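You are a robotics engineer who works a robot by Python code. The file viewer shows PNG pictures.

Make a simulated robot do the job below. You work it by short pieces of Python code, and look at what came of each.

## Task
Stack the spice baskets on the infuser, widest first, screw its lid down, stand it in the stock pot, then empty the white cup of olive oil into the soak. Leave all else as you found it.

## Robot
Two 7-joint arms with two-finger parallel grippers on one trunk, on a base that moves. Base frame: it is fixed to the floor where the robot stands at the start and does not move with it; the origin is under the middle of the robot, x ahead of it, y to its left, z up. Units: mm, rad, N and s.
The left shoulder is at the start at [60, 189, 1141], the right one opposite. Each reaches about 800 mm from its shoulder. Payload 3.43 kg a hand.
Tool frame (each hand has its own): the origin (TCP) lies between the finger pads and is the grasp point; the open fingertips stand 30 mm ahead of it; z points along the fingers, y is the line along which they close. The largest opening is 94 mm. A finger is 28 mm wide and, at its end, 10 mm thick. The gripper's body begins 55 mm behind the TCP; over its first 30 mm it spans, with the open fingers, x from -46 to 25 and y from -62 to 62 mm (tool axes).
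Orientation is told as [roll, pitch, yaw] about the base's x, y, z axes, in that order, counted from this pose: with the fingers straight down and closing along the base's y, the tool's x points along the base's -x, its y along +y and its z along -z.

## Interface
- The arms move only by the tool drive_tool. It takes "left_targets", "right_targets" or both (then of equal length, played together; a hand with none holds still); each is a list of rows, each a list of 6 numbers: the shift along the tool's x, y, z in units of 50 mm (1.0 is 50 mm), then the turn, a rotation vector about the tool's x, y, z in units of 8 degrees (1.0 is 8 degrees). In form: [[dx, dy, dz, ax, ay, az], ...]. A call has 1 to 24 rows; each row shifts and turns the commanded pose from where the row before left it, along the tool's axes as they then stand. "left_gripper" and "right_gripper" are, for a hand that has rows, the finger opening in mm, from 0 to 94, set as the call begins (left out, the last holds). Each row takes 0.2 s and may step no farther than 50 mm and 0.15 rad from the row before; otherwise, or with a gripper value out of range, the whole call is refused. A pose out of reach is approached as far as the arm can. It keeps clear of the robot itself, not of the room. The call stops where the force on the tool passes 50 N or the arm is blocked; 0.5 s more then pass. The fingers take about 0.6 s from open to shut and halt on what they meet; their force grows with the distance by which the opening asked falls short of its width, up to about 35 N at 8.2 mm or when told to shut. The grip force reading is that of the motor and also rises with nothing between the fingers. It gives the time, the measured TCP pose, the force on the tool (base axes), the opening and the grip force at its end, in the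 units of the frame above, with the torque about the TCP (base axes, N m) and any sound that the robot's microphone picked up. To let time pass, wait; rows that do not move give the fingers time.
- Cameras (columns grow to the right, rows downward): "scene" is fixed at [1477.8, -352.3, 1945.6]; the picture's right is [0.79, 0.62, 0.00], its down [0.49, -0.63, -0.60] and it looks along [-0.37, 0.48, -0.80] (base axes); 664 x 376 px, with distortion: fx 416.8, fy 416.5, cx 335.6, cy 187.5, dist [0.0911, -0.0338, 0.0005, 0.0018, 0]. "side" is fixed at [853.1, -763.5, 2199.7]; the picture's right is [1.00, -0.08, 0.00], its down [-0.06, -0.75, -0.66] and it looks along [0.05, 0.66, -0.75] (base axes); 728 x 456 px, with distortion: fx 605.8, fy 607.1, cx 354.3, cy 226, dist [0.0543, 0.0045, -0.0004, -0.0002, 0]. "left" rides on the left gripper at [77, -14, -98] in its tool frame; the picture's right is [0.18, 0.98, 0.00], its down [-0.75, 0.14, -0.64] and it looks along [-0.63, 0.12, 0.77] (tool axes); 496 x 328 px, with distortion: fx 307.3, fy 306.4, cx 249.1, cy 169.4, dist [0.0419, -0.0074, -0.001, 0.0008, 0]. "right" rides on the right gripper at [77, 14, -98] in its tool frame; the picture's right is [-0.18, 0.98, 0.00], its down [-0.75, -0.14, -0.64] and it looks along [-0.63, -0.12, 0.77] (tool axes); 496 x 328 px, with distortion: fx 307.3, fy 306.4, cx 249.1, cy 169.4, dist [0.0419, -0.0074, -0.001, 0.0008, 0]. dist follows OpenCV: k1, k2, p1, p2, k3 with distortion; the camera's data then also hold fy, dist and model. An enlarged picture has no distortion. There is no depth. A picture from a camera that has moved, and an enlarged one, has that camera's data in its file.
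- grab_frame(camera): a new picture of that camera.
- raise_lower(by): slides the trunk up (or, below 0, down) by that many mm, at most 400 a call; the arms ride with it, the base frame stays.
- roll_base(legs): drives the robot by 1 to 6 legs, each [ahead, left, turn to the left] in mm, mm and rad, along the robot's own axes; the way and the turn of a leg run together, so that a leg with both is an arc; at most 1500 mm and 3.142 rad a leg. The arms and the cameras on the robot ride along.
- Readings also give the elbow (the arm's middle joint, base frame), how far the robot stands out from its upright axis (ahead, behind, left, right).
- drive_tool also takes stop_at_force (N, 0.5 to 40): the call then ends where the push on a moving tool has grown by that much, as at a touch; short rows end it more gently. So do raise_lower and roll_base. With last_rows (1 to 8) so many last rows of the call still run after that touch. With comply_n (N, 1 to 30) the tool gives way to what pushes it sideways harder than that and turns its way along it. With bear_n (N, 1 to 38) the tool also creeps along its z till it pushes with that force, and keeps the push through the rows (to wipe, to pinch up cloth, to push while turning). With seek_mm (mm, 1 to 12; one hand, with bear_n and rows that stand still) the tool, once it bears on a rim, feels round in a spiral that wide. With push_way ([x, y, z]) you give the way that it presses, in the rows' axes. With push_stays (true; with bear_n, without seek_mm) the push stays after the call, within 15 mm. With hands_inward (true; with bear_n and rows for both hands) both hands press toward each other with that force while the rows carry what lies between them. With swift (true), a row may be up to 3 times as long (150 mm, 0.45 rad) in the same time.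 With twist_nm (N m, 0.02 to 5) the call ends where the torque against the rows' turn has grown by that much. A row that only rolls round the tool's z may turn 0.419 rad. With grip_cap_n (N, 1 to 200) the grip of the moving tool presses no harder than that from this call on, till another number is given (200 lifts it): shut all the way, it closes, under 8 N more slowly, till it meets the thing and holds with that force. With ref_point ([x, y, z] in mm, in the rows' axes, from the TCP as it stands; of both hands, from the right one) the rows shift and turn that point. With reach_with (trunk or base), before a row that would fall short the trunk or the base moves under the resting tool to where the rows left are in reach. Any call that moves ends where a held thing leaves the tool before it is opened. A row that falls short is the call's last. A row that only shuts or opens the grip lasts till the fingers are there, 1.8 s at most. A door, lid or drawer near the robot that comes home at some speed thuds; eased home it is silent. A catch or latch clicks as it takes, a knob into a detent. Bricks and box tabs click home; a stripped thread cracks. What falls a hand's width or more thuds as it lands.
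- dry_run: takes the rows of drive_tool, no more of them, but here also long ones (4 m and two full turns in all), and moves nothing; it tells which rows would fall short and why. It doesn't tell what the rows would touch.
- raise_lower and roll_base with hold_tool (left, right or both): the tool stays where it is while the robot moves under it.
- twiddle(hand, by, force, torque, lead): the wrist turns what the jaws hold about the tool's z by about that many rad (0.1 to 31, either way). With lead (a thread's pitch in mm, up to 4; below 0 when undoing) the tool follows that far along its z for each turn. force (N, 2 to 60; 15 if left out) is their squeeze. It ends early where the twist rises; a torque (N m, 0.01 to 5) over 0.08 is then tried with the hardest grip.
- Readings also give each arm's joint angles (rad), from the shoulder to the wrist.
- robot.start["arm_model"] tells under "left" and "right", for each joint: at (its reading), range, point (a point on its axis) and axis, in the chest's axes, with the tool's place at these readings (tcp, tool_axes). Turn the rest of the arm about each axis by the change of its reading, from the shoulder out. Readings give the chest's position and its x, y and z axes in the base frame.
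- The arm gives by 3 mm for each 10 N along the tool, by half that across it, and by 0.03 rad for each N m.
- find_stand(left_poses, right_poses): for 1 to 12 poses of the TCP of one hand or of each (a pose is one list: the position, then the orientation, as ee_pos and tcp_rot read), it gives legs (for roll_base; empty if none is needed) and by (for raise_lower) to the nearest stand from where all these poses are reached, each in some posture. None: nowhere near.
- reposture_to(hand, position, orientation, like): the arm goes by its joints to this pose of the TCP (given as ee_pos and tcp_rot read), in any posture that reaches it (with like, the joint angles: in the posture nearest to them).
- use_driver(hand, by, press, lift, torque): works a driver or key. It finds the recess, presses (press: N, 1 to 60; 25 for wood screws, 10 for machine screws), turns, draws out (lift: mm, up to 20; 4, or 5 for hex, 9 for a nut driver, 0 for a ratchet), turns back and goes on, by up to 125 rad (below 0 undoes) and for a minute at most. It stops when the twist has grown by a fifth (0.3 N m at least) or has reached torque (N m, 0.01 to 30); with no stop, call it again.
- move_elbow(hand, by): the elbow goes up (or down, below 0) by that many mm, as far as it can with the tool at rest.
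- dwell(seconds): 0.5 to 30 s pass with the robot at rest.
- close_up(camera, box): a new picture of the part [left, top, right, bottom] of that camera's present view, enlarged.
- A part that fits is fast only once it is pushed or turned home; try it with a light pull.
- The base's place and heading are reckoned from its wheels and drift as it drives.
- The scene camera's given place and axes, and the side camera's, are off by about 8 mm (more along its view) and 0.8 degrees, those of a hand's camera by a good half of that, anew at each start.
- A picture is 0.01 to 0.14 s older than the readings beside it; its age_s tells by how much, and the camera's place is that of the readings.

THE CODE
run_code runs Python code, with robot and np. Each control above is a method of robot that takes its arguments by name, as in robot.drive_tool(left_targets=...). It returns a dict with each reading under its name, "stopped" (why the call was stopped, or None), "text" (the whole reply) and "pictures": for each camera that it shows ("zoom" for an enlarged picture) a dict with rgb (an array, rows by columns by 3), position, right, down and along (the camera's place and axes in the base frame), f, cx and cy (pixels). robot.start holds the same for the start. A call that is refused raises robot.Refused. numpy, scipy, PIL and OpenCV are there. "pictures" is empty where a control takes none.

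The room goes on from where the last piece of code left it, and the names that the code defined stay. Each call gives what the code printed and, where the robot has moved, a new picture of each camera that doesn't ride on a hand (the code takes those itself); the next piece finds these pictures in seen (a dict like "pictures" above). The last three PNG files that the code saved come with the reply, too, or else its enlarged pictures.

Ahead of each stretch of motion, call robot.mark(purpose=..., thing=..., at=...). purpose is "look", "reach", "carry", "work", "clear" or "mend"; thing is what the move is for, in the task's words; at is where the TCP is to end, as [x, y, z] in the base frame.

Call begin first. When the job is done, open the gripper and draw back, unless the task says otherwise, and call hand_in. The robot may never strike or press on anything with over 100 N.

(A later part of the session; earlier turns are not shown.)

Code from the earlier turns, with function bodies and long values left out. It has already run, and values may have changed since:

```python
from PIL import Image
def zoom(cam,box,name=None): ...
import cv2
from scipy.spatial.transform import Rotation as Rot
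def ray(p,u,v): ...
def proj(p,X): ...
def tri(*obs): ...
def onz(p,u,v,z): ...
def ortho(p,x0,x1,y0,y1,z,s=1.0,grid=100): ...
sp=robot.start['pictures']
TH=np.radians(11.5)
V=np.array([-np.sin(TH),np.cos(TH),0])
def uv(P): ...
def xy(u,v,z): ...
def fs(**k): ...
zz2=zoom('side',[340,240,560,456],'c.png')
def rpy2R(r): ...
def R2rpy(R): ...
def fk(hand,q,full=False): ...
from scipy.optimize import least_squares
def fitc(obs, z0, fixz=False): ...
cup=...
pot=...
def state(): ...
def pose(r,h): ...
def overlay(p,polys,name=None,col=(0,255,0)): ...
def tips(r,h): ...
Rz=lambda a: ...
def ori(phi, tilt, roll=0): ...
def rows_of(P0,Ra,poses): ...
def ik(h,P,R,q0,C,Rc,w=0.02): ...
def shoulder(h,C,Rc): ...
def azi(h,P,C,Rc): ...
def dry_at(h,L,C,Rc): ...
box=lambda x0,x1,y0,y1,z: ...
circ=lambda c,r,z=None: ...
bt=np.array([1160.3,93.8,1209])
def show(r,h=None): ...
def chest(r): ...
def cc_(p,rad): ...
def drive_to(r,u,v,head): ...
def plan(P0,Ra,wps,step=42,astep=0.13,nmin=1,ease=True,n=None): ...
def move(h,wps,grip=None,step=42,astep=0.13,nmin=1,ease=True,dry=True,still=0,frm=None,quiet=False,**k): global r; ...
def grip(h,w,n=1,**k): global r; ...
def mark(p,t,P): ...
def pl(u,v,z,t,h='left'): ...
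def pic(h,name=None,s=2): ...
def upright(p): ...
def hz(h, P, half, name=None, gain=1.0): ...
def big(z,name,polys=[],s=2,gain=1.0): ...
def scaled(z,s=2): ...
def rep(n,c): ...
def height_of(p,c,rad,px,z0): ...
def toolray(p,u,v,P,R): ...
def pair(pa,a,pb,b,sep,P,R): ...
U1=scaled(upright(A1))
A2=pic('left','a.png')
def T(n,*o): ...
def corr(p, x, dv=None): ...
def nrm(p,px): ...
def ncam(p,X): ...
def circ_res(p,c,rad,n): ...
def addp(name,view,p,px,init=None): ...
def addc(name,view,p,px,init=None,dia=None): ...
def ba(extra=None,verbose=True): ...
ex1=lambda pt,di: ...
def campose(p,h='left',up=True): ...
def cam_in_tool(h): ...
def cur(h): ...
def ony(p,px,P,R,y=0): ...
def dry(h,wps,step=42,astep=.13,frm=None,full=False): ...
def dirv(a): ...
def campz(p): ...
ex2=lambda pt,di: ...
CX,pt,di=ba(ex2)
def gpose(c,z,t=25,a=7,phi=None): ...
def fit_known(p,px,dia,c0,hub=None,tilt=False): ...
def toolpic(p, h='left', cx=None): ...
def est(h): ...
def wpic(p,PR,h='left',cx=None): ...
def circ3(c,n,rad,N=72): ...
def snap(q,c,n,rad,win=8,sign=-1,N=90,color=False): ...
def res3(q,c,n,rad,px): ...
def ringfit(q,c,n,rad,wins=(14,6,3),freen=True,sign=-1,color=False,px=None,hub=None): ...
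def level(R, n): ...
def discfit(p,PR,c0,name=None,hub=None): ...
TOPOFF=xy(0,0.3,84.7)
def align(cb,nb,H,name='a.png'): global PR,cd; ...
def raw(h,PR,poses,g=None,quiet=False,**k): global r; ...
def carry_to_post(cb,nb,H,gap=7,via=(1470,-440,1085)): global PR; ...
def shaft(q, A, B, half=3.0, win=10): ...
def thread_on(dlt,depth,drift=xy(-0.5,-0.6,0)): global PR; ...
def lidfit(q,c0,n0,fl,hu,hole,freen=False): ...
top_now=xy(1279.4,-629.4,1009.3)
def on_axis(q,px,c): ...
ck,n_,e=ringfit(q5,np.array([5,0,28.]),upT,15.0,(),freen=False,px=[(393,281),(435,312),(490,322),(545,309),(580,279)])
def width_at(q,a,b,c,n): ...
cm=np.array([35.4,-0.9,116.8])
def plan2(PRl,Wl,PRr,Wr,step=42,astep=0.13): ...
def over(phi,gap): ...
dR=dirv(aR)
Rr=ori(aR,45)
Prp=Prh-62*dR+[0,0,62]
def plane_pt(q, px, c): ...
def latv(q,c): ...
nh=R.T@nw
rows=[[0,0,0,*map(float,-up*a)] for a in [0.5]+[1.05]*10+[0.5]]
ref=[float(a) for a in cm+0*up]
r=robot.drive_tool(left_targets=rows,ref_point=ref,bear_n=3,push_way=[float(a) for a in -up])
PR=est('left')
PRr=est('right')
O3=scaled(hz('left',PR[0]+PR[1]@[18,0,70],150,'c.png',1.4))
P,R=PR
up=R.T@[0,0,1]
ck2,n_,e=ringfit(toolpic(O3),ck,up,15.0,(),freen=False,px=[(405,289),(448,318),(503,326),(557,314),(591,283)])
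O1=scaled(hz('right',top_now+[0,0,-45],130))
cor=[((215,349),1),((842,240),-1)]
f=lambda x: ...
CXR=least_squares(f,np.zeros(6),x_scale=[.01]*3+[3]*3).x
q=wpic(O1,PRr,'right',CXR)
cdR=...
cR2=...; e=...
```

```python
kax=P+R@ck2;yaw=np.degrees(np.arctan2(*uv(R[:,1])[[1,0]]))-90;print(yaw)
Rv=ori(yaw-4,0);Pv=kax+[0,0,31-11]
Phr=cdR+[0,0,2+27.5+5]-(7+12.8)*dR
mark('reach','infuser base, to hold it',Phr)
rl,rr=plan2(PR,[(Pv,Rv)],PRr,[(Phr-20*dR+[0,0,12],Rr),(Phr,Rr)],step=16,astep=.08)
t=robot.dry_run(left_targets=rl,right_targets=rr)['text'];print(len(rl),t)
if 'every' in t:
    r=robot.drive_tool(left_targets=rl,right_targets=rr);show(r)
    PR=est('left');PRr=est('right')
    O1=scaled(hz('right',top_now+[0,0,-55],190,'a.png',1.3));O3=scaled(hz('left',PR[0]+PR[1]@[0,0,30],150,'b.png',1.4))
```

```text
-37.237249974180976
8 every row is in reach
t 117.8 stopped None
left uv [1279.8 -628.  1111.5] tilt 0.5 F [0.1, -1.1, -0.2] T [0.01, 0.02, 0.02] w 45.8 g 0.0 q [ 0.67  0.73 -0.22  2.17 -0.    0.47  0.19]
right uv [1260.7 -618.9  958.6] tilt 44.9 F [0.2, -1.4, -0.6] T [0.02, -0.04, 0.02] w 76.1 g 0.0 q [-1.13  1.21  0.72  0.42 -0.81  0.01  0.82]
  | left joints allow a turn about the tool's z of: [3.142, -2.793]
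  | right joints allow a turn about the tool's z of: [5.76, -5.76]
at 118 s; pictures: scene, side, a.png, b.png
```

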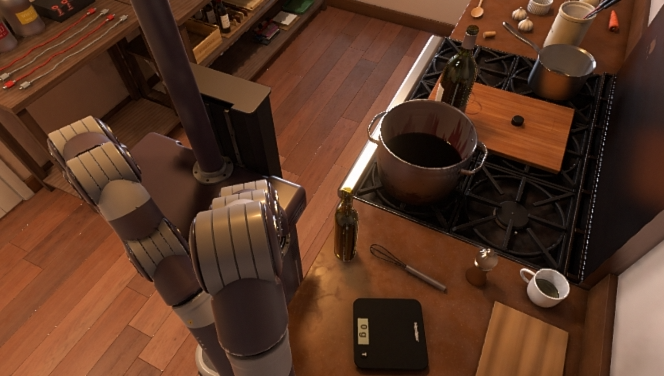

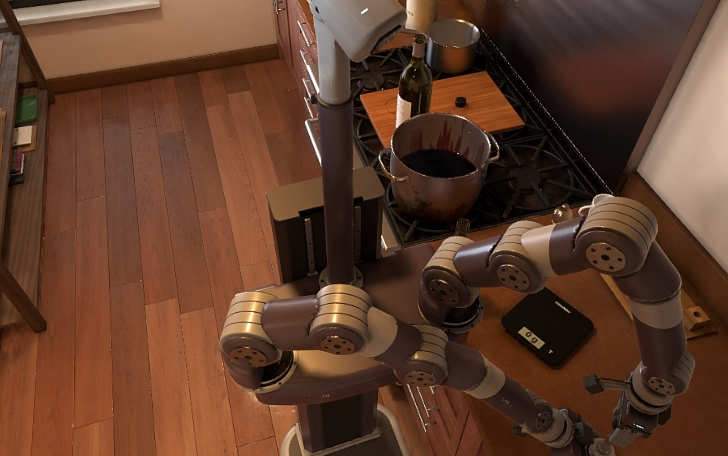

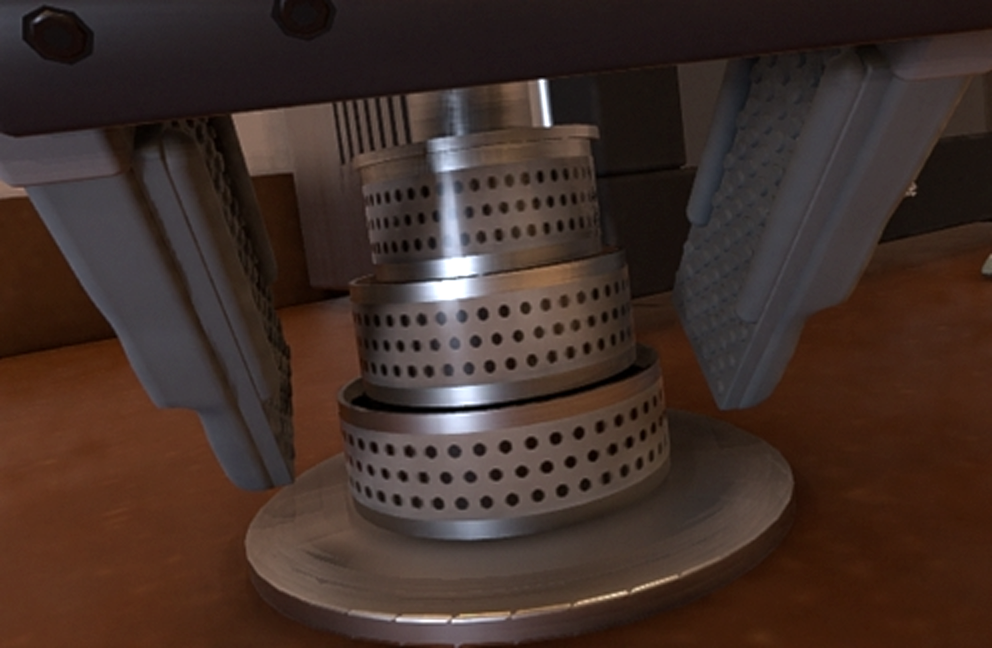

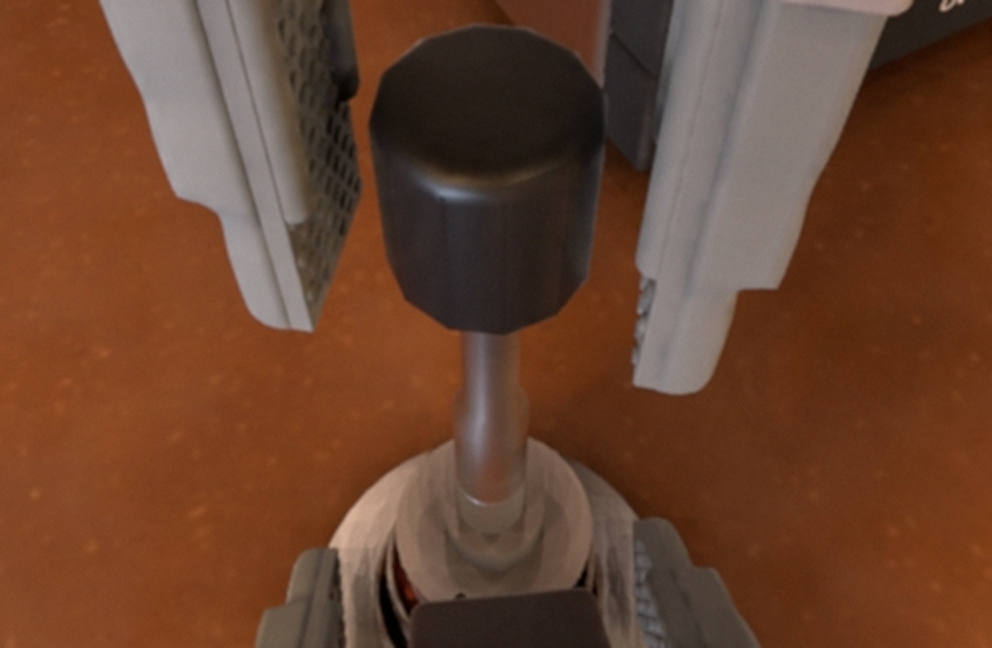

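```python
mark('work','hold the infuser base down',PRr[0]+[0,0,-5])
dn=PRr[1].T@[0,0,-1]
r=robot.drive_tool(right_targets=[[*map(float,dn*2/50),0,0,0]]+[[0.]*6]*6,bear_n=20,push_way=[float(a) for a in dn],push_stays=True);show(r)
PR=est('left');PRr2=est('right');print(uv(PRr2[0]-PRr[0]))
O1=scaled(hz('right',top_now+[0,0,-55],190,'a.png',1.3));O3=scaled(hz('left',PR[0]+PR[1]@[0,0,8],85,'b.png',1.8));O4=scaled(hz('left',PR[0]+PR[1]@[0,0,120],85,'c.png',1.4))
```

```text
t 119.3 stopped None
left uv [1280.9 -627.6 1110.3] tilt 0.3 F [0.5, 0.2, -0.3] T [0.02, 0.02, 0.01] w 45.8 g 0.1 q [ 0.67  0.73 -0.22  2.16 -0.    0.47  0.18]
right uv [1264.8 -617.1  952.3] tilt 46.2 F [-0.5, -0.6, 20.2] T [-0.05, -0.24, -0.01] w 76.1 g 0.1 q [-1.13  1.27  0.71  0.35 -0.81  0.01  0.81]
  | right joints allow a turn about the tool's z of: [1.047, -5.76]
[ 4.381  0.981 -6.772]
at 119 s; pictures: scene, side, a.png, b.png, c.png
```

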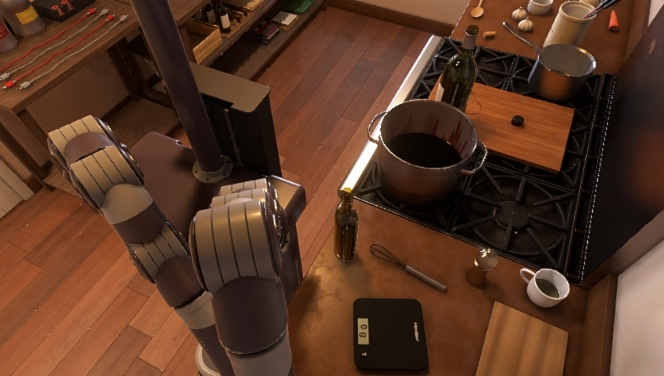

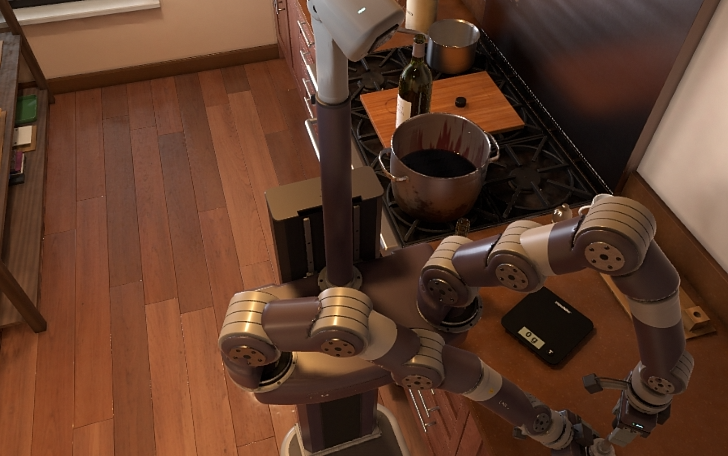

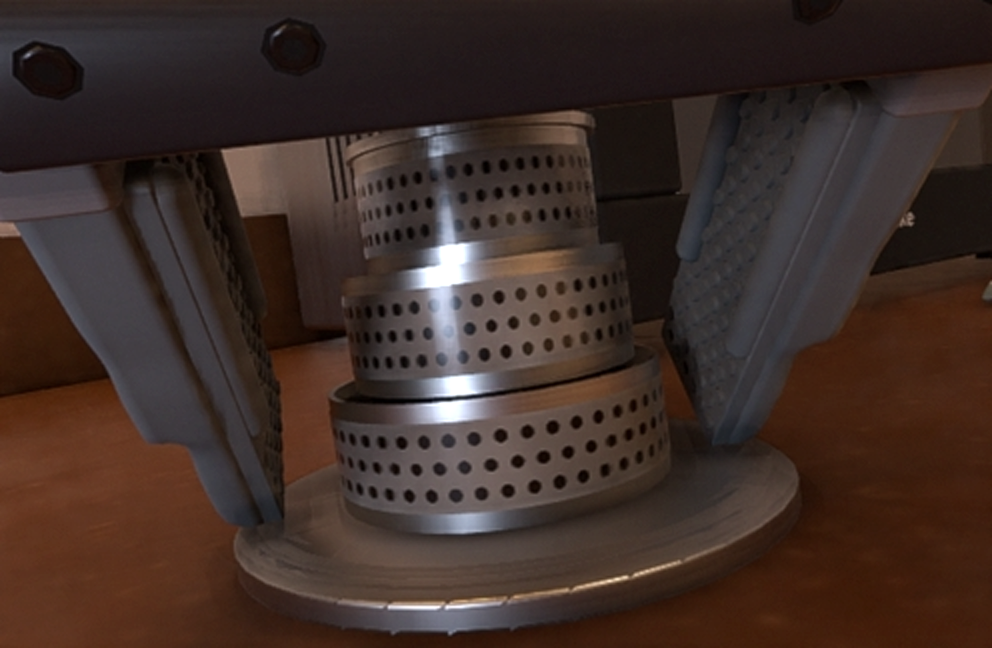

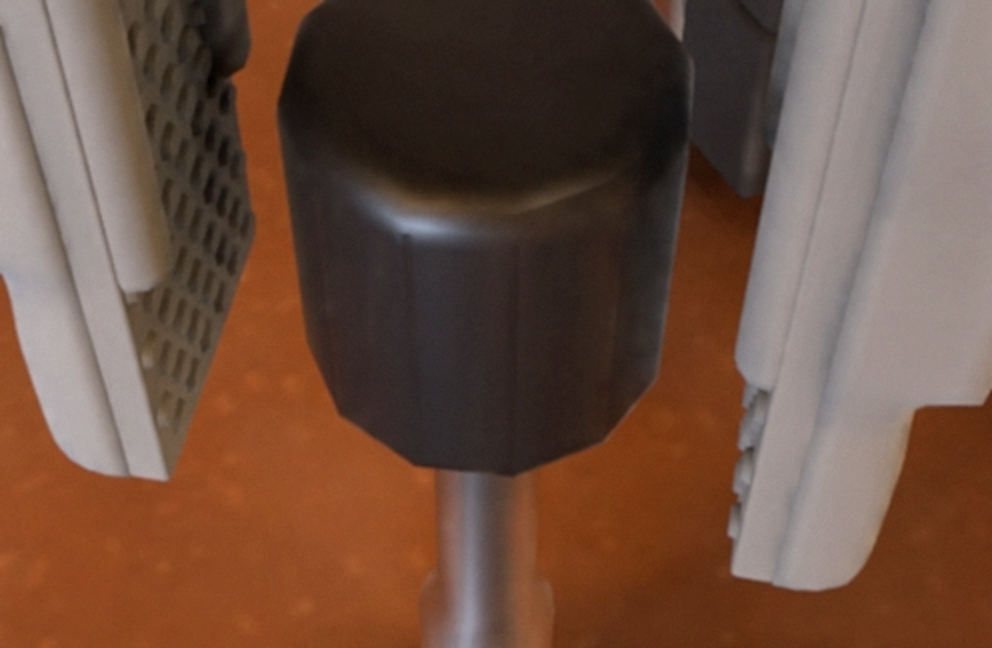

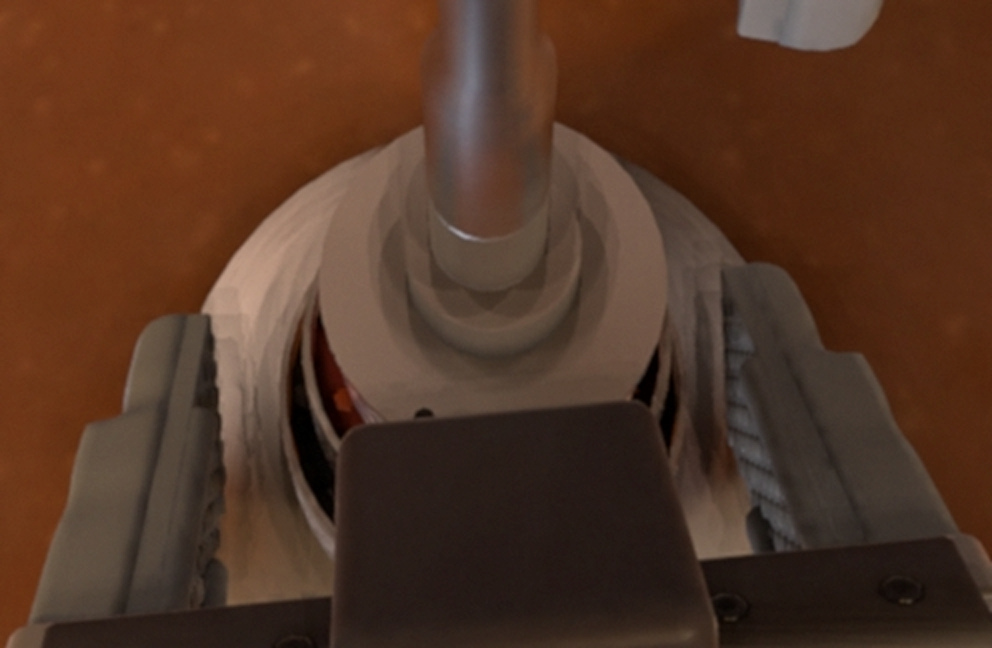

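```python
P,R=PR;up=R.T@[0,0,1];q=toolpic(O3);vs=np.array([(338,413),(416,465),(512,477),(604,440),(657,378)],float)
def gon(x,rad=15.0):
    a=x[3]-np.radians(30)*np.arange(5);return x[:3]+rad*np.stack([np.cos(a),np.sin(a),0*a],1)
for rad in [14.8,15,15.2]:
    s=least_squares(lambda x:(proj(q,gon(x,rad))-vs).ravel(),[0,0,20,0.8]);print(rad,s.x[:3],np.degrees(s.x[3])%30,np.abs(s.fun).max())
q4=toolpic(O4)
cfl,n_,e=ringfit(q4,np.array([0,0,124.]),up,21.95,(),freen=False,px=[(319,280),(335,205),(380,150),(420,127),(560,123),(620,166),(655,220),(668,290),(660,340),(328,340),(350,390)]);print('flange',cfl,e)
print('up',up)
o,d=ray(q4,488,292);print('mouth near edge ray at z=110',o+d*(110-o[2])/d[2])
```

```text
14.8 [-2.441 -0.956 16.328] 11.38251753339361 2.168933480223018
15 [-3.582 -0.754 17.921] 11.382517498447996 2.1689335291680436
15.2 [-4.724 -0.552 19.514] 11.38251757697126 2.168933527964441
flange [ -1.704  -2.359 120.718] (11, 0.78)
up [ 0.004  0.002 -1.   ]
mouth near edge ray at z=110 [  4.547  -2.848 110.   ]
at 119 s; pictures: none, as the robot has not moved
```

```python
mark('work','screw the infuser lid down',P+[0,0,-3])
Rn=level(R@Rz(np.radians(-3.6)),np.array([0,0,-1.]))
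raw('left',PR,[(P+R@[-1.6,-1.1,0],Rn)])
PR=est('left');PV0=PR
r=robot.twiddle(hand='left',by=26,force=20,torque=0.5,lead=1.0);show(r)
PR=est('left');print(uv(PR[0]-PV0[0]))
O1=scaled(hz('right',top_now+[0,0,-55],190,'a.png',1.3));O4=scaled(hz('left',PR[0]+PR[1]@[0,0,110],85,'b.png',1.4))
c=proj(sp['side'],xy(1272,-612,1010))[0];zoom('side',[c[0]-40,406,c[0]+40,456],'c.png');
```

```text
t 120.6 stopped None
left uv [1280.5 -631.5 1110.9] tilt 0.4 F [0.2, 0.7, 0.8] T [0.01, 0.0, -0.04] w 45.8 g 0.1 q [ 0.67  0.74 -0.22  2.15 -0.    0.48  0.25]
  | left joints allow a turn about the tool's z of: [3.142, -2.618]
t 179.0 stopped None
left uv [1278.6 -627.6 1109.3] tilt 0.4 F [0.0, -0.2, 0.4] T [0.0, -0.01, -0.01] w 45.1 g 0.0 q [ 0.67  0.4   0.41  1.82  0.01  0.51 -2.56]
right uv [1264.8 -617.3  952.3] tilt 46.2 F [0.0, 0.0, 19.9] T [-0.06, -0.21, -0.03] w 76.1 g 0.1 q [-1.13  1.27  0.7   0.35 -0.81  0.01  0.81]
  | fingers rolled: 18.5
  | strokes: 7
[-2.141  3.346 -1.4  ]
at 179 s; pictures: scene, side, a.png, b.png, c.png
```

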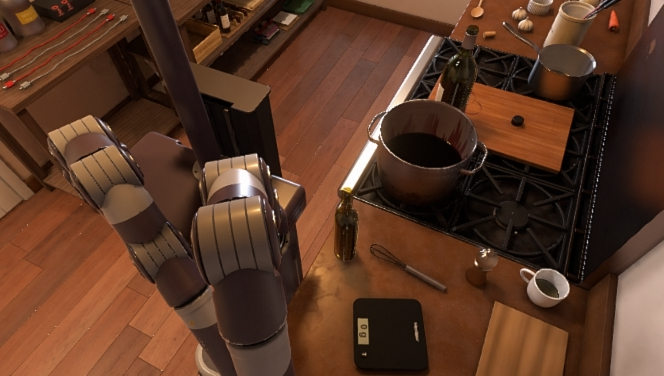

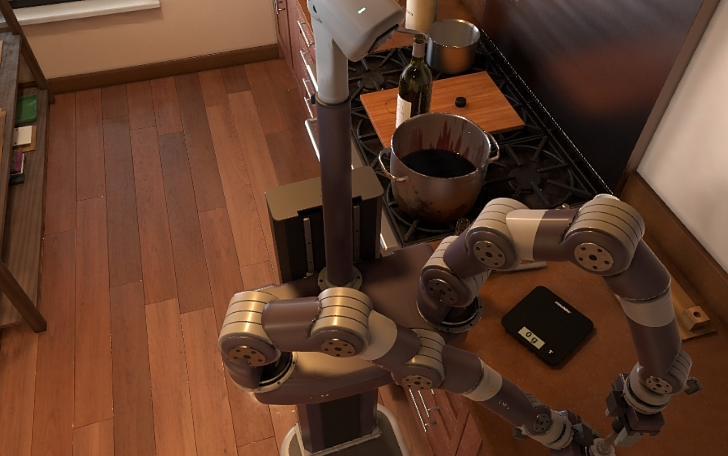

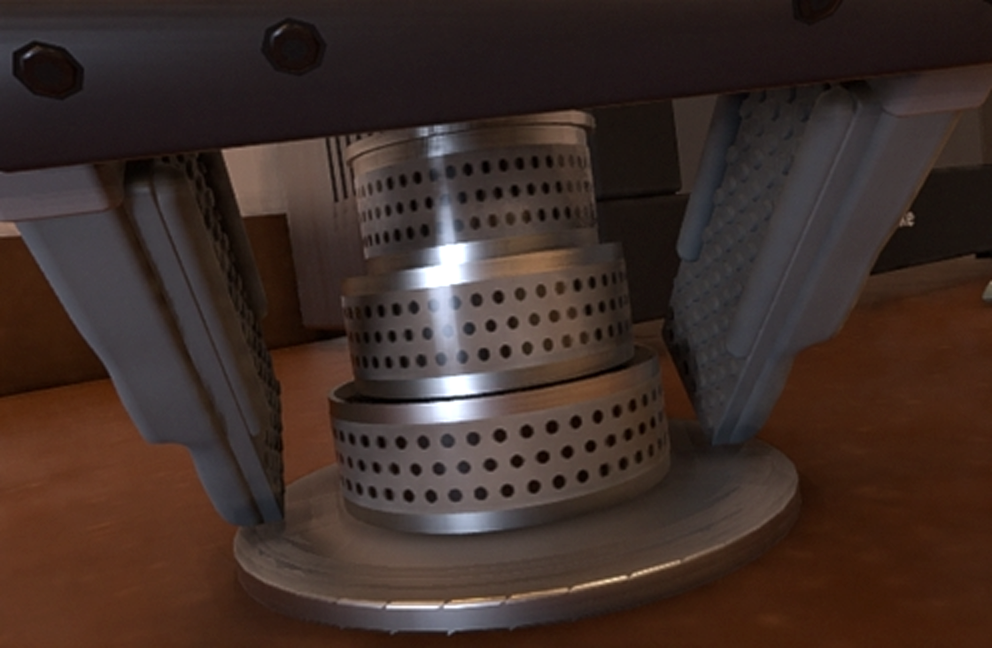

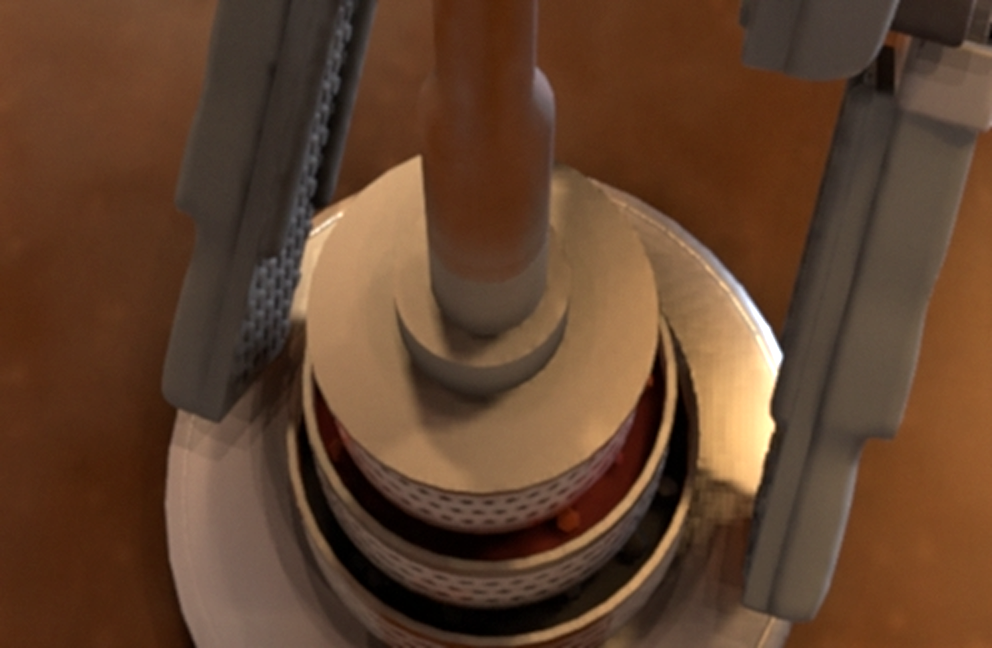

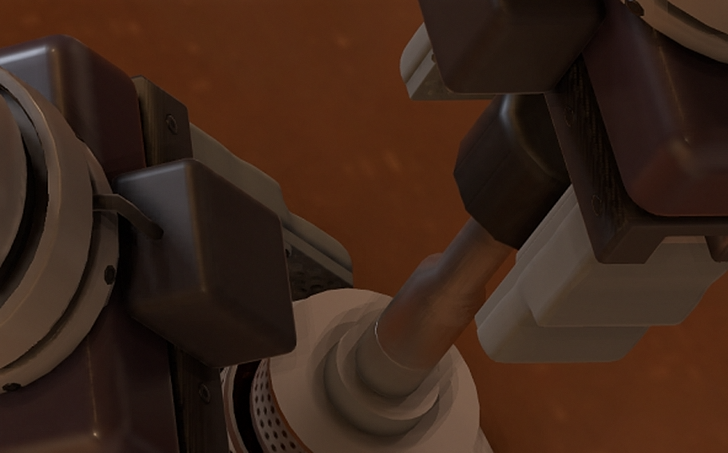

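```python
print([l for l in r['text'].split('\n') if not l.startswith(('left_','right_','chest'))])
r=robot.twiddle(hand='left',by=9,force=20,torque=0.5,lead=1.0);show(r)
PR=est('left');print(uv(PR[0]-PV0[0]))
O1=scaled(hz('right',top_now+[0,0,-55],190,'a.png',1.3));O4=scaled(hz('left',PR[0]+PR[1]@[0,0,110],50,'b.png',1.4))
c=proj(sp['side'],xy(1272,-612,1010))[0];zoom('side',[c[0]-30,420,c[0]+30,456],'c.png');
```

```text
['t: 179.0', 'trunk travel left (down, up): [-875.0, 115.0]', 'robot x, y, heading: [901.5, -106.2, -1.364]', 'stands out: [400.0, 256.0, 519.0, 275.0]', 'fingers rolled: 18.5', 'strokes: 7']
t 222.3 stopped it turns too hard, or the strokes slip, at about 0.46 N m
left uv [1280.2 -627.2 1110.1] tilt 0.9 F [0.0, -0.3, -0.3] T [0.0, -0.01, -0.02] w 45.1 g 0.0 q [ 0.68  0.36  0.5   1.74  0.03  0.54 -1.64]
right uv [1264.7 -617.2  952.3] tilt 46.2 F [0.0, 0.0, 19.5] T [-0.03, -0.26, -0.02] w 76.1 g 0.0 q [-1.13  1.27  0.7   0.35 -0.81  0.01  0.81]
  | fingers rolled: 8.308
  | strokes: 5
  | stopped: it turns too hard, or the strokes slip, at about 0.46 N m
[-0.654  2.944 -1.328]
at 222 s; pictures: scene, side, a.png, b.png, c.png
```

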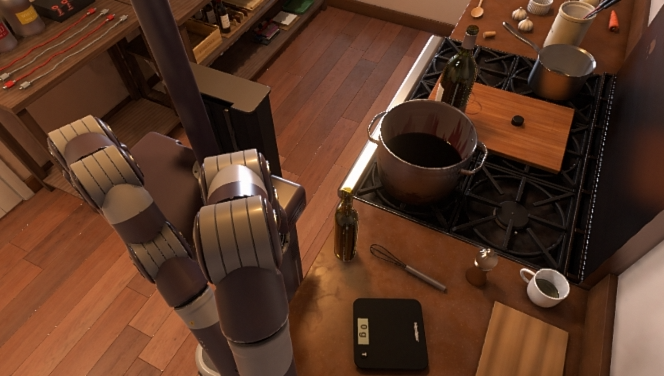

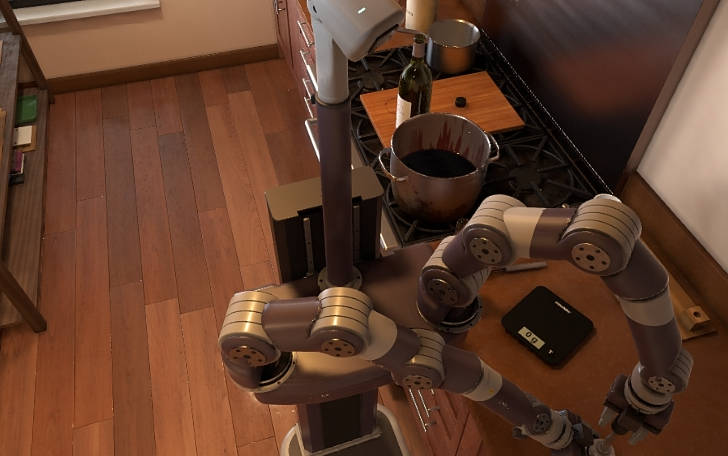

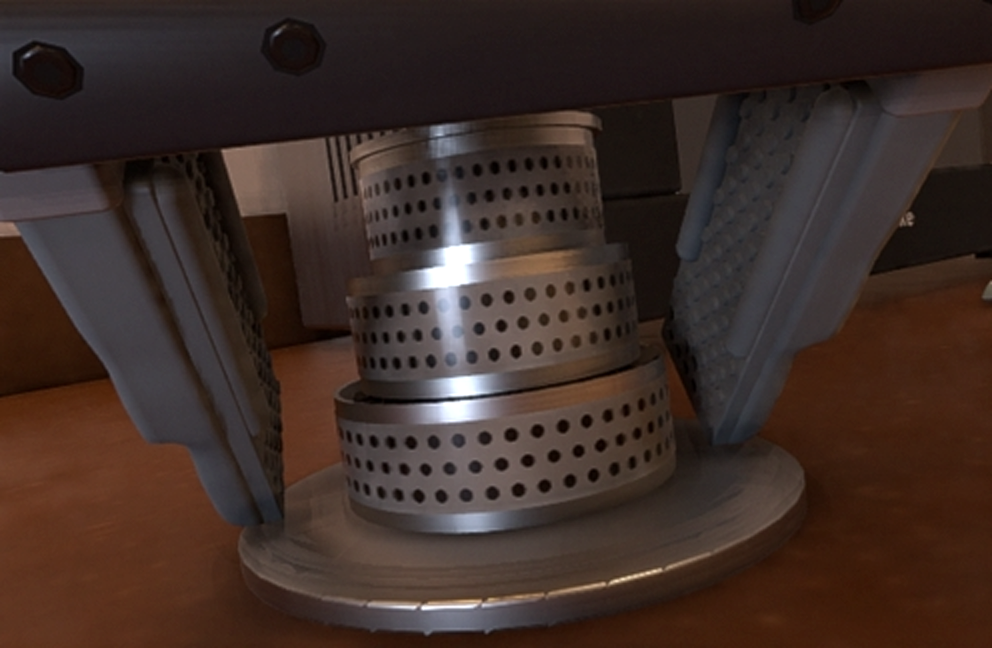

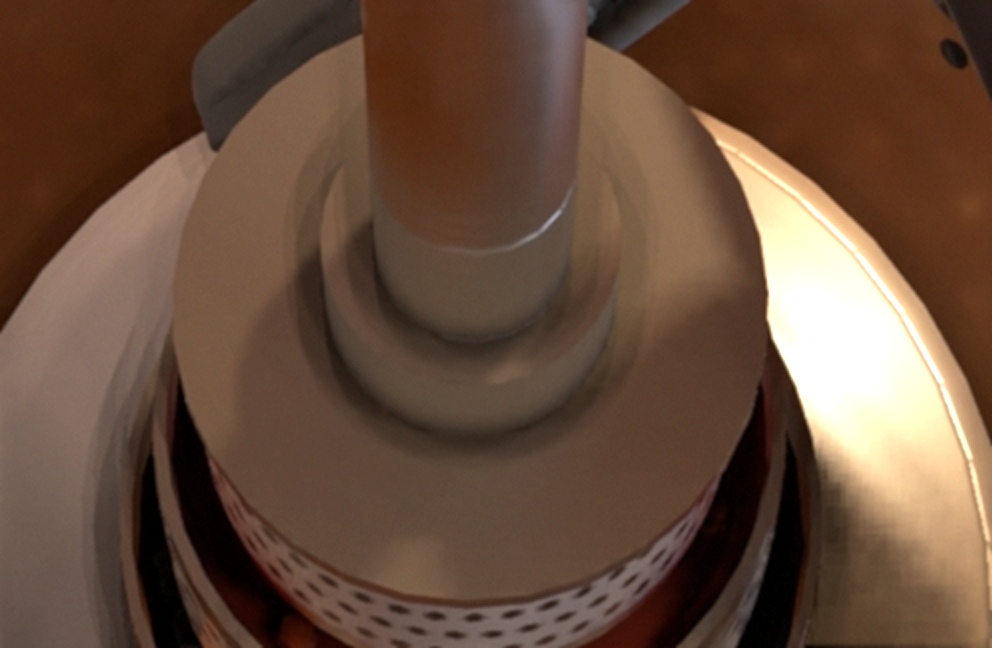

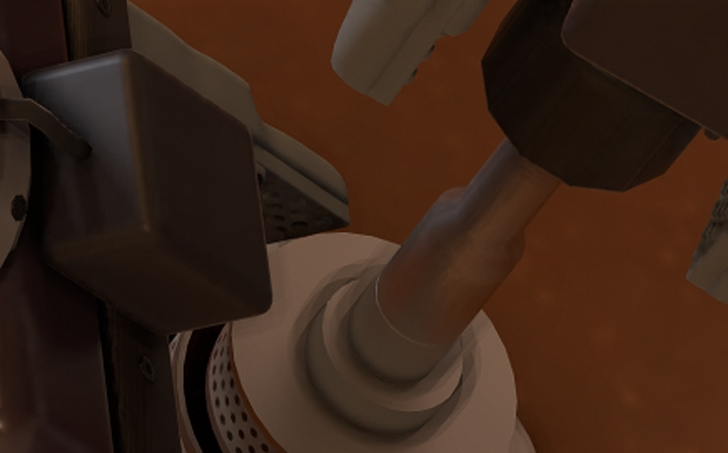

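```python
PRr=est('right')
mark('clear','infuser base',Prp)
move('right',[(PRr[0]+[0,0,14]-6*dR,Rr),(PRr[0]-55*dR+[0,0,45],Rr),(PRr[0]-70*dR+[0,0,62],Rr)],frm=PRr,step=25)
PRr=est('right');O2=scaled(hz('right',top_now+[0,0,-12],45,'a.png',1.4));O1=scaled(hz('right',top_now+[0,0,-40],130,'b.png',1.3))
# stove front from the start pictures
def line2(p1,a1,b1,p2,a2,b2):
    o1,d=ray(p1,*a1);n1=np.cross(d,ray(p1,*b1)[1]);o2,d=ray(p2,*a2);n2=np.cross(d,ray(p2,*b2)[1])
    return [uv(np.linalg.solve(np.array([n1,n2,V]),[n1@o1,n2@o2,v])).round(0) for v in (50,400)]
print('bar',line2(sp['side'],(308,122),(366,278),sp['left'],(230,251),(470,266)))
print('knob',uv(onz(zz2,203,33,880)),'rail',uv(onz(zz2,222,15,925)),'door low corner',uv(onz(zz2,233,302,110)),uv(onz(zz2,233,302,70)),'foot',uv(onz(zz2,252,302,5)),[uv(onz(sp['left'],*a,5)) for a in [(228,146),(405,144)]],[uv(onz(sp['left'],*a,90)) for a in [(213,151),(436,152)]])
Image.fromarray(cv2.resize(sp['left']['rgb'],None,fx=2,fy=2,interpolation=cv2.INTER_CUBIC)).save('c.png')
```

```text
t 223.8 stopped None
right uv [1198.6 -588.4 1004.1] tilt 43.7 F [-0.2, 1.0, -1.8] T [-0.01, -0.01, -0.02] w 76.1 g 0.0 q [-1.13  0.67  1.38  0.33 -0.79  0.    0.8 ]
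  | right joints allow a turn about the tool's z of: [2.967, -5.76]
  rows 6 err [-3.5 -0.5 -9.6] deg 1.41
bar [array([1027.,   50.,  678.]), array([1019.,  400.,  711.])]
knob [1023.181   69.182  880.   ] rail [1043.653   56.788  925.   ] door low corner [1092.995   53.981  110.   ] [1100.829   72.591   70.   ] foot [1147.365   93.104    5.   ] [array([1167.027,   98.172,    5.   ]), array([1171.203,  913.587,    5.   ])] [array([1132.407,   38.946,   90.   ]), array([1155.99 , 1007.476,   90.   ])]
at 224 s; pictures: scene, side, a.png, b.png, c.png
```

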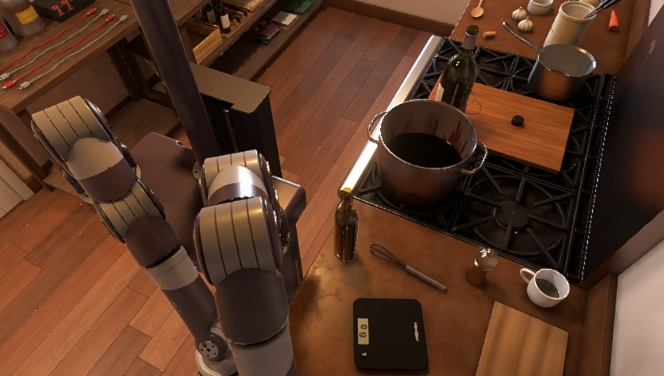

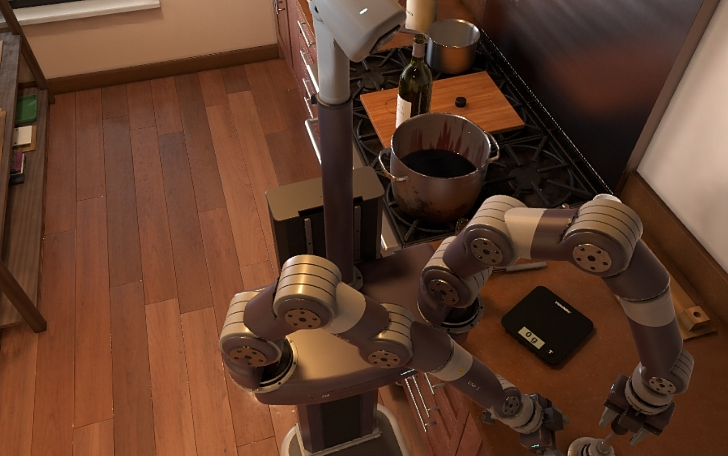

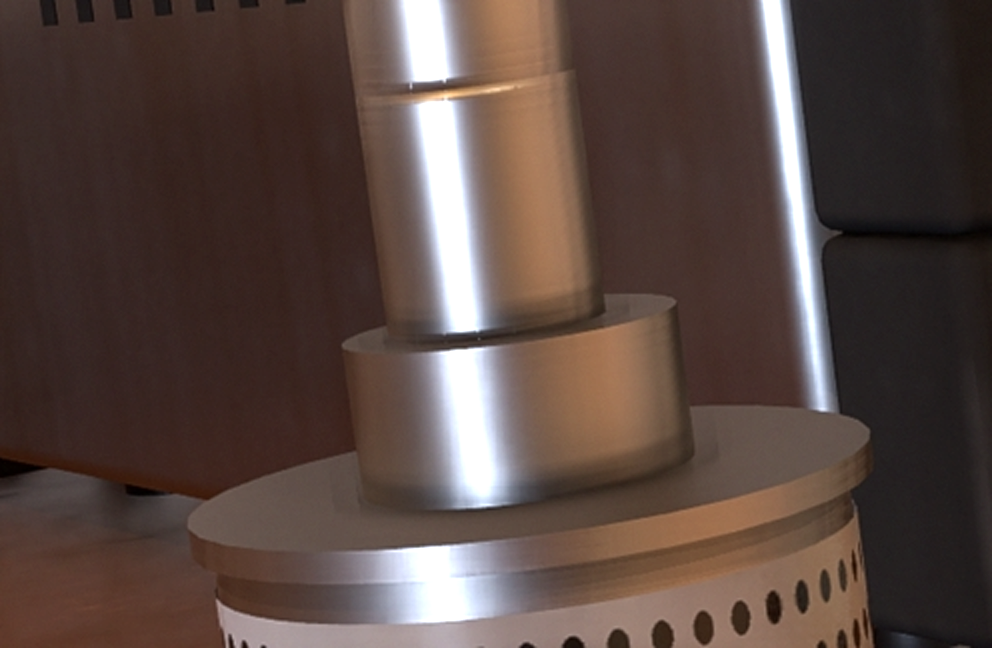

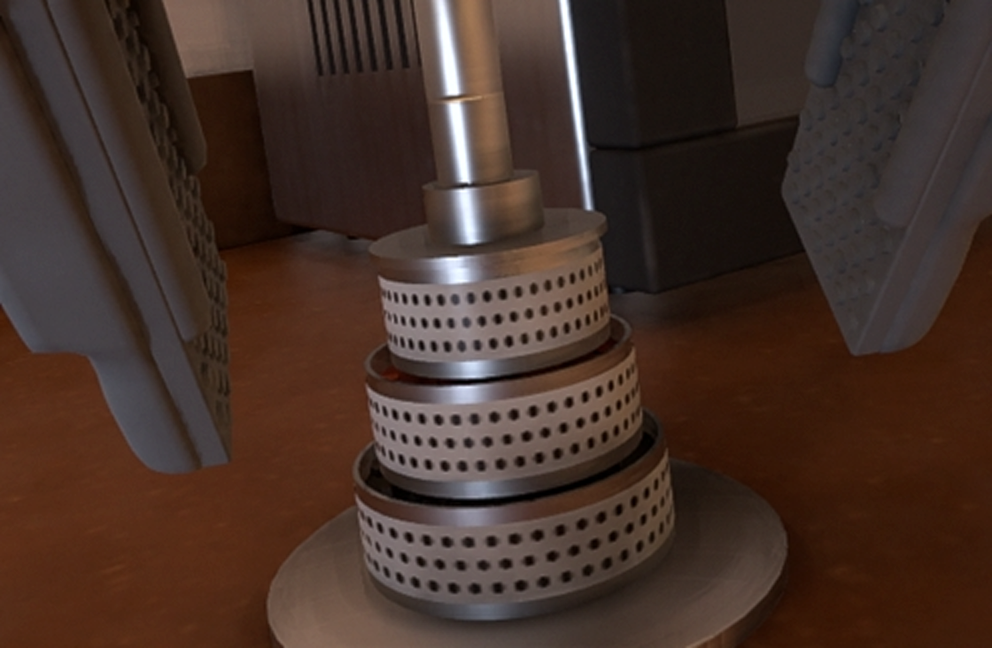

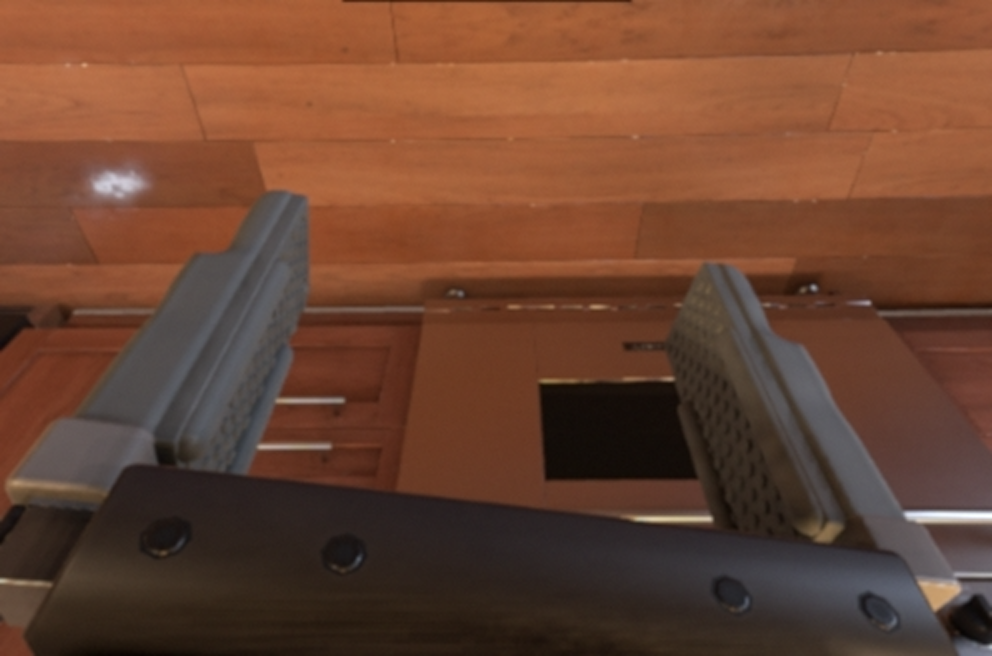

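```python
a=zoom('side',[400,0,728,200],'a.png');b=zoom('scene',[400,0,664,160],'b.png')
print('wine bottle',(lambda t:(uv(t[0]),t[1]))(tri((a,*proj(a,onz(sp['side'],419,37,1280))[0]),(b,*proj(b,onz(sp['scene'],472,29,1280))[0]))))
def f2r(P):
    # fixed-camera frame to the frame of the readings at this stand
    p=uv(P);d=p[:2]-[950,-330];a=np.radians(-2.4);d=np.array([d[0]*np.cos(a)-d[1]*np.sin(a),d[0]*np.sin(a)+d[1]*np.cos(a)])*[1.015,1.0]
    return xy(950+d[0],-330+d[1]-3,p[2]-12.5)
for n,p in [('post',[1646.1,173.9,1030.2]),('pot',pot[0]),('cup',cup[0]),('mill',[1469,242.3,1071.5]),('bottle',bt)]: print(n,uv(f2r(p)))
# cup as the hand camera saw it
U2=corr(scaled(upright(A2)),CX);U1c=corr(U1,CX)
for z in [995,998,1001]:
    rep('A1',fitc([(U1c,[(2,255),(25,228),(70,214),(120,212),(160,220),(171,235),(150,255),(100,270),(40,274)])],z,True));rep('A2',fitc([(U2,[(78,287),(100,260),(160,240),(230,237),(260,303),(200,316),(130,315),(90,303)])],z,True))
```

```text
wine bottle (array([1249.337,  423.117, 1305.1  ]), [1.5, 1.5])
post [1664.889 -190.139 1017.7  ]
pot [1267.739  176.938 1116.459]
cup [1663.154  -66.26   997.532]
mill [1507.075  -81.198 1059.   ]
bottle [1166.711 -151.191 1196.5  ]
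A1 [1667.   -66.3  995. ] d 81.2 res 2.44
A2 [1666.8  -66.5  995. ] d 79.7 res 1.13
A1 [1661.9  -71.6  998. ] d 79.7 res 2.39
A2 [1661.7  -72.1  998. ] d 77.2 res 1.09
A1 [1656.8  -77.  1001. ] d 78.1 res 2.35
A2 [1656.6  -77.7 1001. ] d 74.8 res 1.06
at 224 s; pictures: a.png, b.png
```

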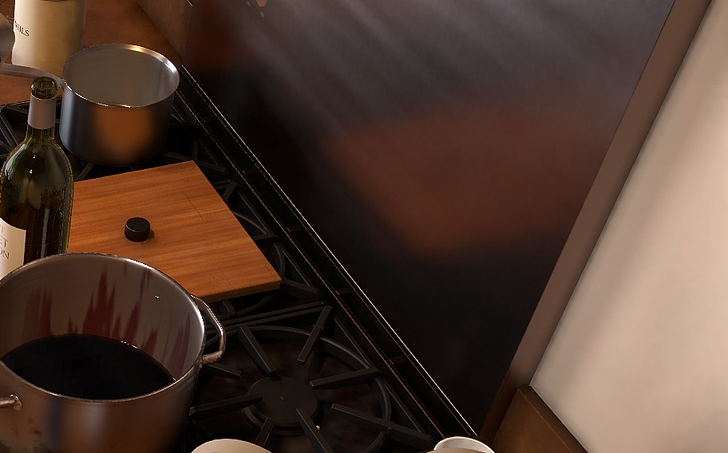

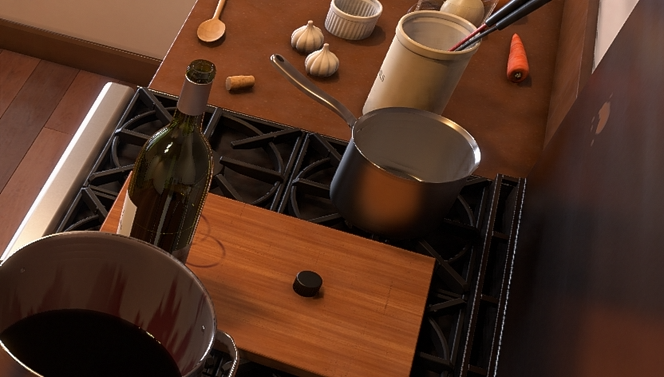

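```python
POT=xy(1268,177,1116.5);CUP=xy(1662.5,-69,997.5);MILL=xy(1507,-81,1059);BOT=xy(1167,-151,1197);WINE=xy(1285,407,1293)
def cupframe(phi): return Rz(TH+np.radians(phi))   # x: front of the cup as seen from the hand
TG=45;PHG=-32;AG=9;DG=17     # grip: tilt, heading, TCP this far behind the axis and below the rim
Rg_c=cupframe(0).T@ori(0,TG);Pg_c=np.array([-AG,0,-DG])   # tool in the cup's frame (origin: middle of the rim)
def tool_from_cup(c,Rc_): return c+Rc_@Pg_c,Rc_@Rg_c
def pour_pose(L,yaw,tilt,beta):
    b=np.radians(beta);lip=38.2*np.array([np.cos(b),np.sin(b),0]);ax=np.array([-np.sin(b),np.cos(b),0])
    Rc_=cupframe(yaw)@Rot.from_rotvec(ax*np.radians(tilt)).as_matrix();return L-Rc_@lip,Rc_
def yaw_for(az,tilt,beta,y0):
    # cup heading that keeps the fingers' heading at az
    z=pour_pose(np.zeros(3),0,tilt,beta)[1]@Rg_c[:,2];y=az-np.degrees(np.arctan2(*uv(z)[[1,0]]));return y0+(y-y0+180)%360-180
def pour_seq(beta,az,tilts,L0):
    out=[];y=az(0)
    for t in tilts:
        y=yaw_for(az(t),t,beta,y);low=80*max(np.cos(np.radians(t)),0)
        c,Rc_=pour_pose(L0+[0,0,low],y,t,beta);out.append((t,y,c,Rc_))
    return out
CB=xy(835,0,1385);RB=Rz(TH+np.radians(-80));print(uv(shoulder('left',CB,RB)))
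for beta in [35,-35]:
    print('beta',beta)
    q=np.array([1.4,1.3,.2,.7,2.0,-.4,-2.4]);
    for n,(P_,R_) in [('grasp',tool_from_cup(CUP,cupframe(PHG))),('lift',tool_from_cup(CUP+xy(-25,20,130),cupframe(-25))),('mid',tool_from_cup(xy(1480,80,1225),cupframe(20))),('mid2',tool_from_cup(xy(1370,130,1235),cupframe(65)))]:
        q,e,a=ik('left',P_,R_,q,CB,RB,0.01);print(n,q.round(2),round(e,1),round(a,1))
    for t,y,c,Rc_ in pour_seq(beta,lambda t:100,[0,15,30,45,60,75,90,105,120],np.r_[POT[:2],1155]):
        P_,R_=tool_from_cup(c,Rc_);q,e,a=ik('left',P_,R_,q,CB,RB,0.01);print(t,'mouth',round(y+beta),'tooltilt',round(np.degrees(np.arccos(-R_[2,2]))),q.round(2),round(e,1),round(a,1),'wrist',uv(P_-205*R_[:,2]).round(0))
```

```text
[1030.702  -25.504 1385.5  ]
beta 35
grasp [ 1.47  1.62  0.11  0.76  1.61  0.43 -2.1 ] 0.0 0.0
lift [ 1.49  0.99  0.42  1.17  1.94  0.39 -2.35] 0.0 0.0
mid [ 1.64 -0.3   1.63  1.11  2.85  0.05 -2.78] 6.4 5.3
mid2 [ 1.45 -0.3   1.4   1.53  1.67 -0.68 -0.78] 0.0 0.0
0 mouth 135 tooltilt 45 [ 1.48 -0.2   1.32  1.49  2.1  -0.96 -0.66] 0.0 0.0 wrist [1322.   -2. 1363.]
15 mouth 147 tooltilt 34 [ 1.6  -0.26  1.26  1.5   2.29 -0.83 -0.67] 0.0 0.0 wrist [1326.   35. 1398.]
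30 mouth 170 tooltilt 26 [ 1.72 -0.26  1.25  1.43  2.48 -0.77 -0.5 ] 0.0 0.0 wrist [1330.   76. 1417.]
45 mouth 203 tooltilt 25 [ 1.81 -0.28  1.32  1.34  2.52 -0.76 -0.  ] 0.0 0.0 wrist [1326.  105. 1418.]
60 mouth 229 tooltilt 31 [ 1.8  -0.3   1.36  1.37  2.31 -0.76  0.69] 0.0 0.0 wrist [1315.   97. 1401.]
75 mouth 243 tooltilt 42 [ 1.71 -0.3   1.45  1.39  2.05 -0.85  1.32] 0.0 0.0 wrist [1309.   64. 1368.]
90 mouth 250 tooltilt 55 [ 1.58 -0.27  1.63  1.28  1.89 -1.04  1.76] 0.0 0.0 wrist [1308.   27. 1319.]
105 mouth 254 tooltilt 68 [ 1.46 -0.13  1.65  1.22  1.82 -1.26  2.08] 0.0 0.0 wrist [1307.   -7. 1281.]
120 mouth 256 tooltilt 81 [ 1.37  0.09  1.65  1.11  1.8  -1.48  2.33] 0.0 0.0 wrist [1306.  -32. 1233.]
beta -35
grasp [ 1.47  1.62  0.11  0.76  1.61  0.43 -2.1 ] 0.0 0.0
lift [ 1.49  0.99  0.42  1.17  1.94  0.39 -2.35] 0.0 0.0
mid [ 1.64 -0.3   1.63  1.11  2.85  0.05 -2.78] 6.4 5.3
mid2 [ 1.45 -0.3   1.4   1.53  1.67 -0.68 -0.78] 0.0 0.0
0 mouth 65 tooltilt 45 [ 1.46 -0.3   1.3   1.72  2.05 -0.91 -0.55] 0.0 0.0 wrist [1279.   -9. 1363.]
15 mouth 53 tooltilt 34 [ 1.6  -0.3   1.08  1.92  2.13 -0.71 -1.  ] 0.0 0.0 wrist [1263.   24. 1398.]
30 mouth 30 tooltilt 26 [ 1.78 -0.22  0.85  2.08  2.18 -0.54 -1.64] 0.0 0.0 wrist [1244.   61. 1417.]
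45 mouth -3 tooltilt 25 [ 1.9  -0.08  0.68  2.16  2.07 -0.47 -2.26] 0.0 0.0 wrist [1238.   90. 1418.]
60 mouth -29 tooltilt 31 [ 1.86 -0.    0.68  2.13  1.84 -0.54 -2.51] 0.0 0.0 wrist [1251.   86. 1401.]
75 mouth -43 tooltilt 42 [ 1.73  0.09  0.76  2.07  1.67 -0.73 -2.51] 0.0 0.0 wrist [1268.   57. 1368.]
90 mouth -50 tooltilt 55 [ 1.58  0.25  0.82  1.97  1.63 -0.96 -2.48] 0.0 0.0 wrist [1282.   22. 1319.]
105 mouth -54 tooltilt 68 [ 1.46  0.4   0.84  1.88  1.69 -1.19 -2.52] 0.0 0.0 wrist [1294.   -9. 1281.]
120 mouth -56 tooltilt 81 [ 1.37  0.59  0.84  1.76  1.76 -1.41 -2.57] 0.0 0.0 wrist [1303.  -32. 1233.]
at 224 s; pictures: none, as the robot has not moved
```

```python
PR=est('left');P,R=PR;up=R.T@[0,0,1]
O3=scaled(hz('left',P+R@[0,0,5],100,'a.png',1.8));O4=scaled(hz('left',P+R@[0,0,115],70));q4=toolpic(O4)
cfl,n_,e=ringfit(q4,np.array([0,0,120.]),up,21.95,(30,14,6,3),freen=False,color=True);print(cfl,e,up)
big(q4,'b.png',[circ3(cfl,up,21.95)],s=1,gain=1.3)
print('axis at knob',cfl+up*110)
```

```text
[ -0.38   -2.114 118.319] (70, 0.87) [-0.017 -0.001 -1.   ]
axis at knob [-2.201 -2.22   8.334]
at 224 s; pictures: a.png, b.png
```

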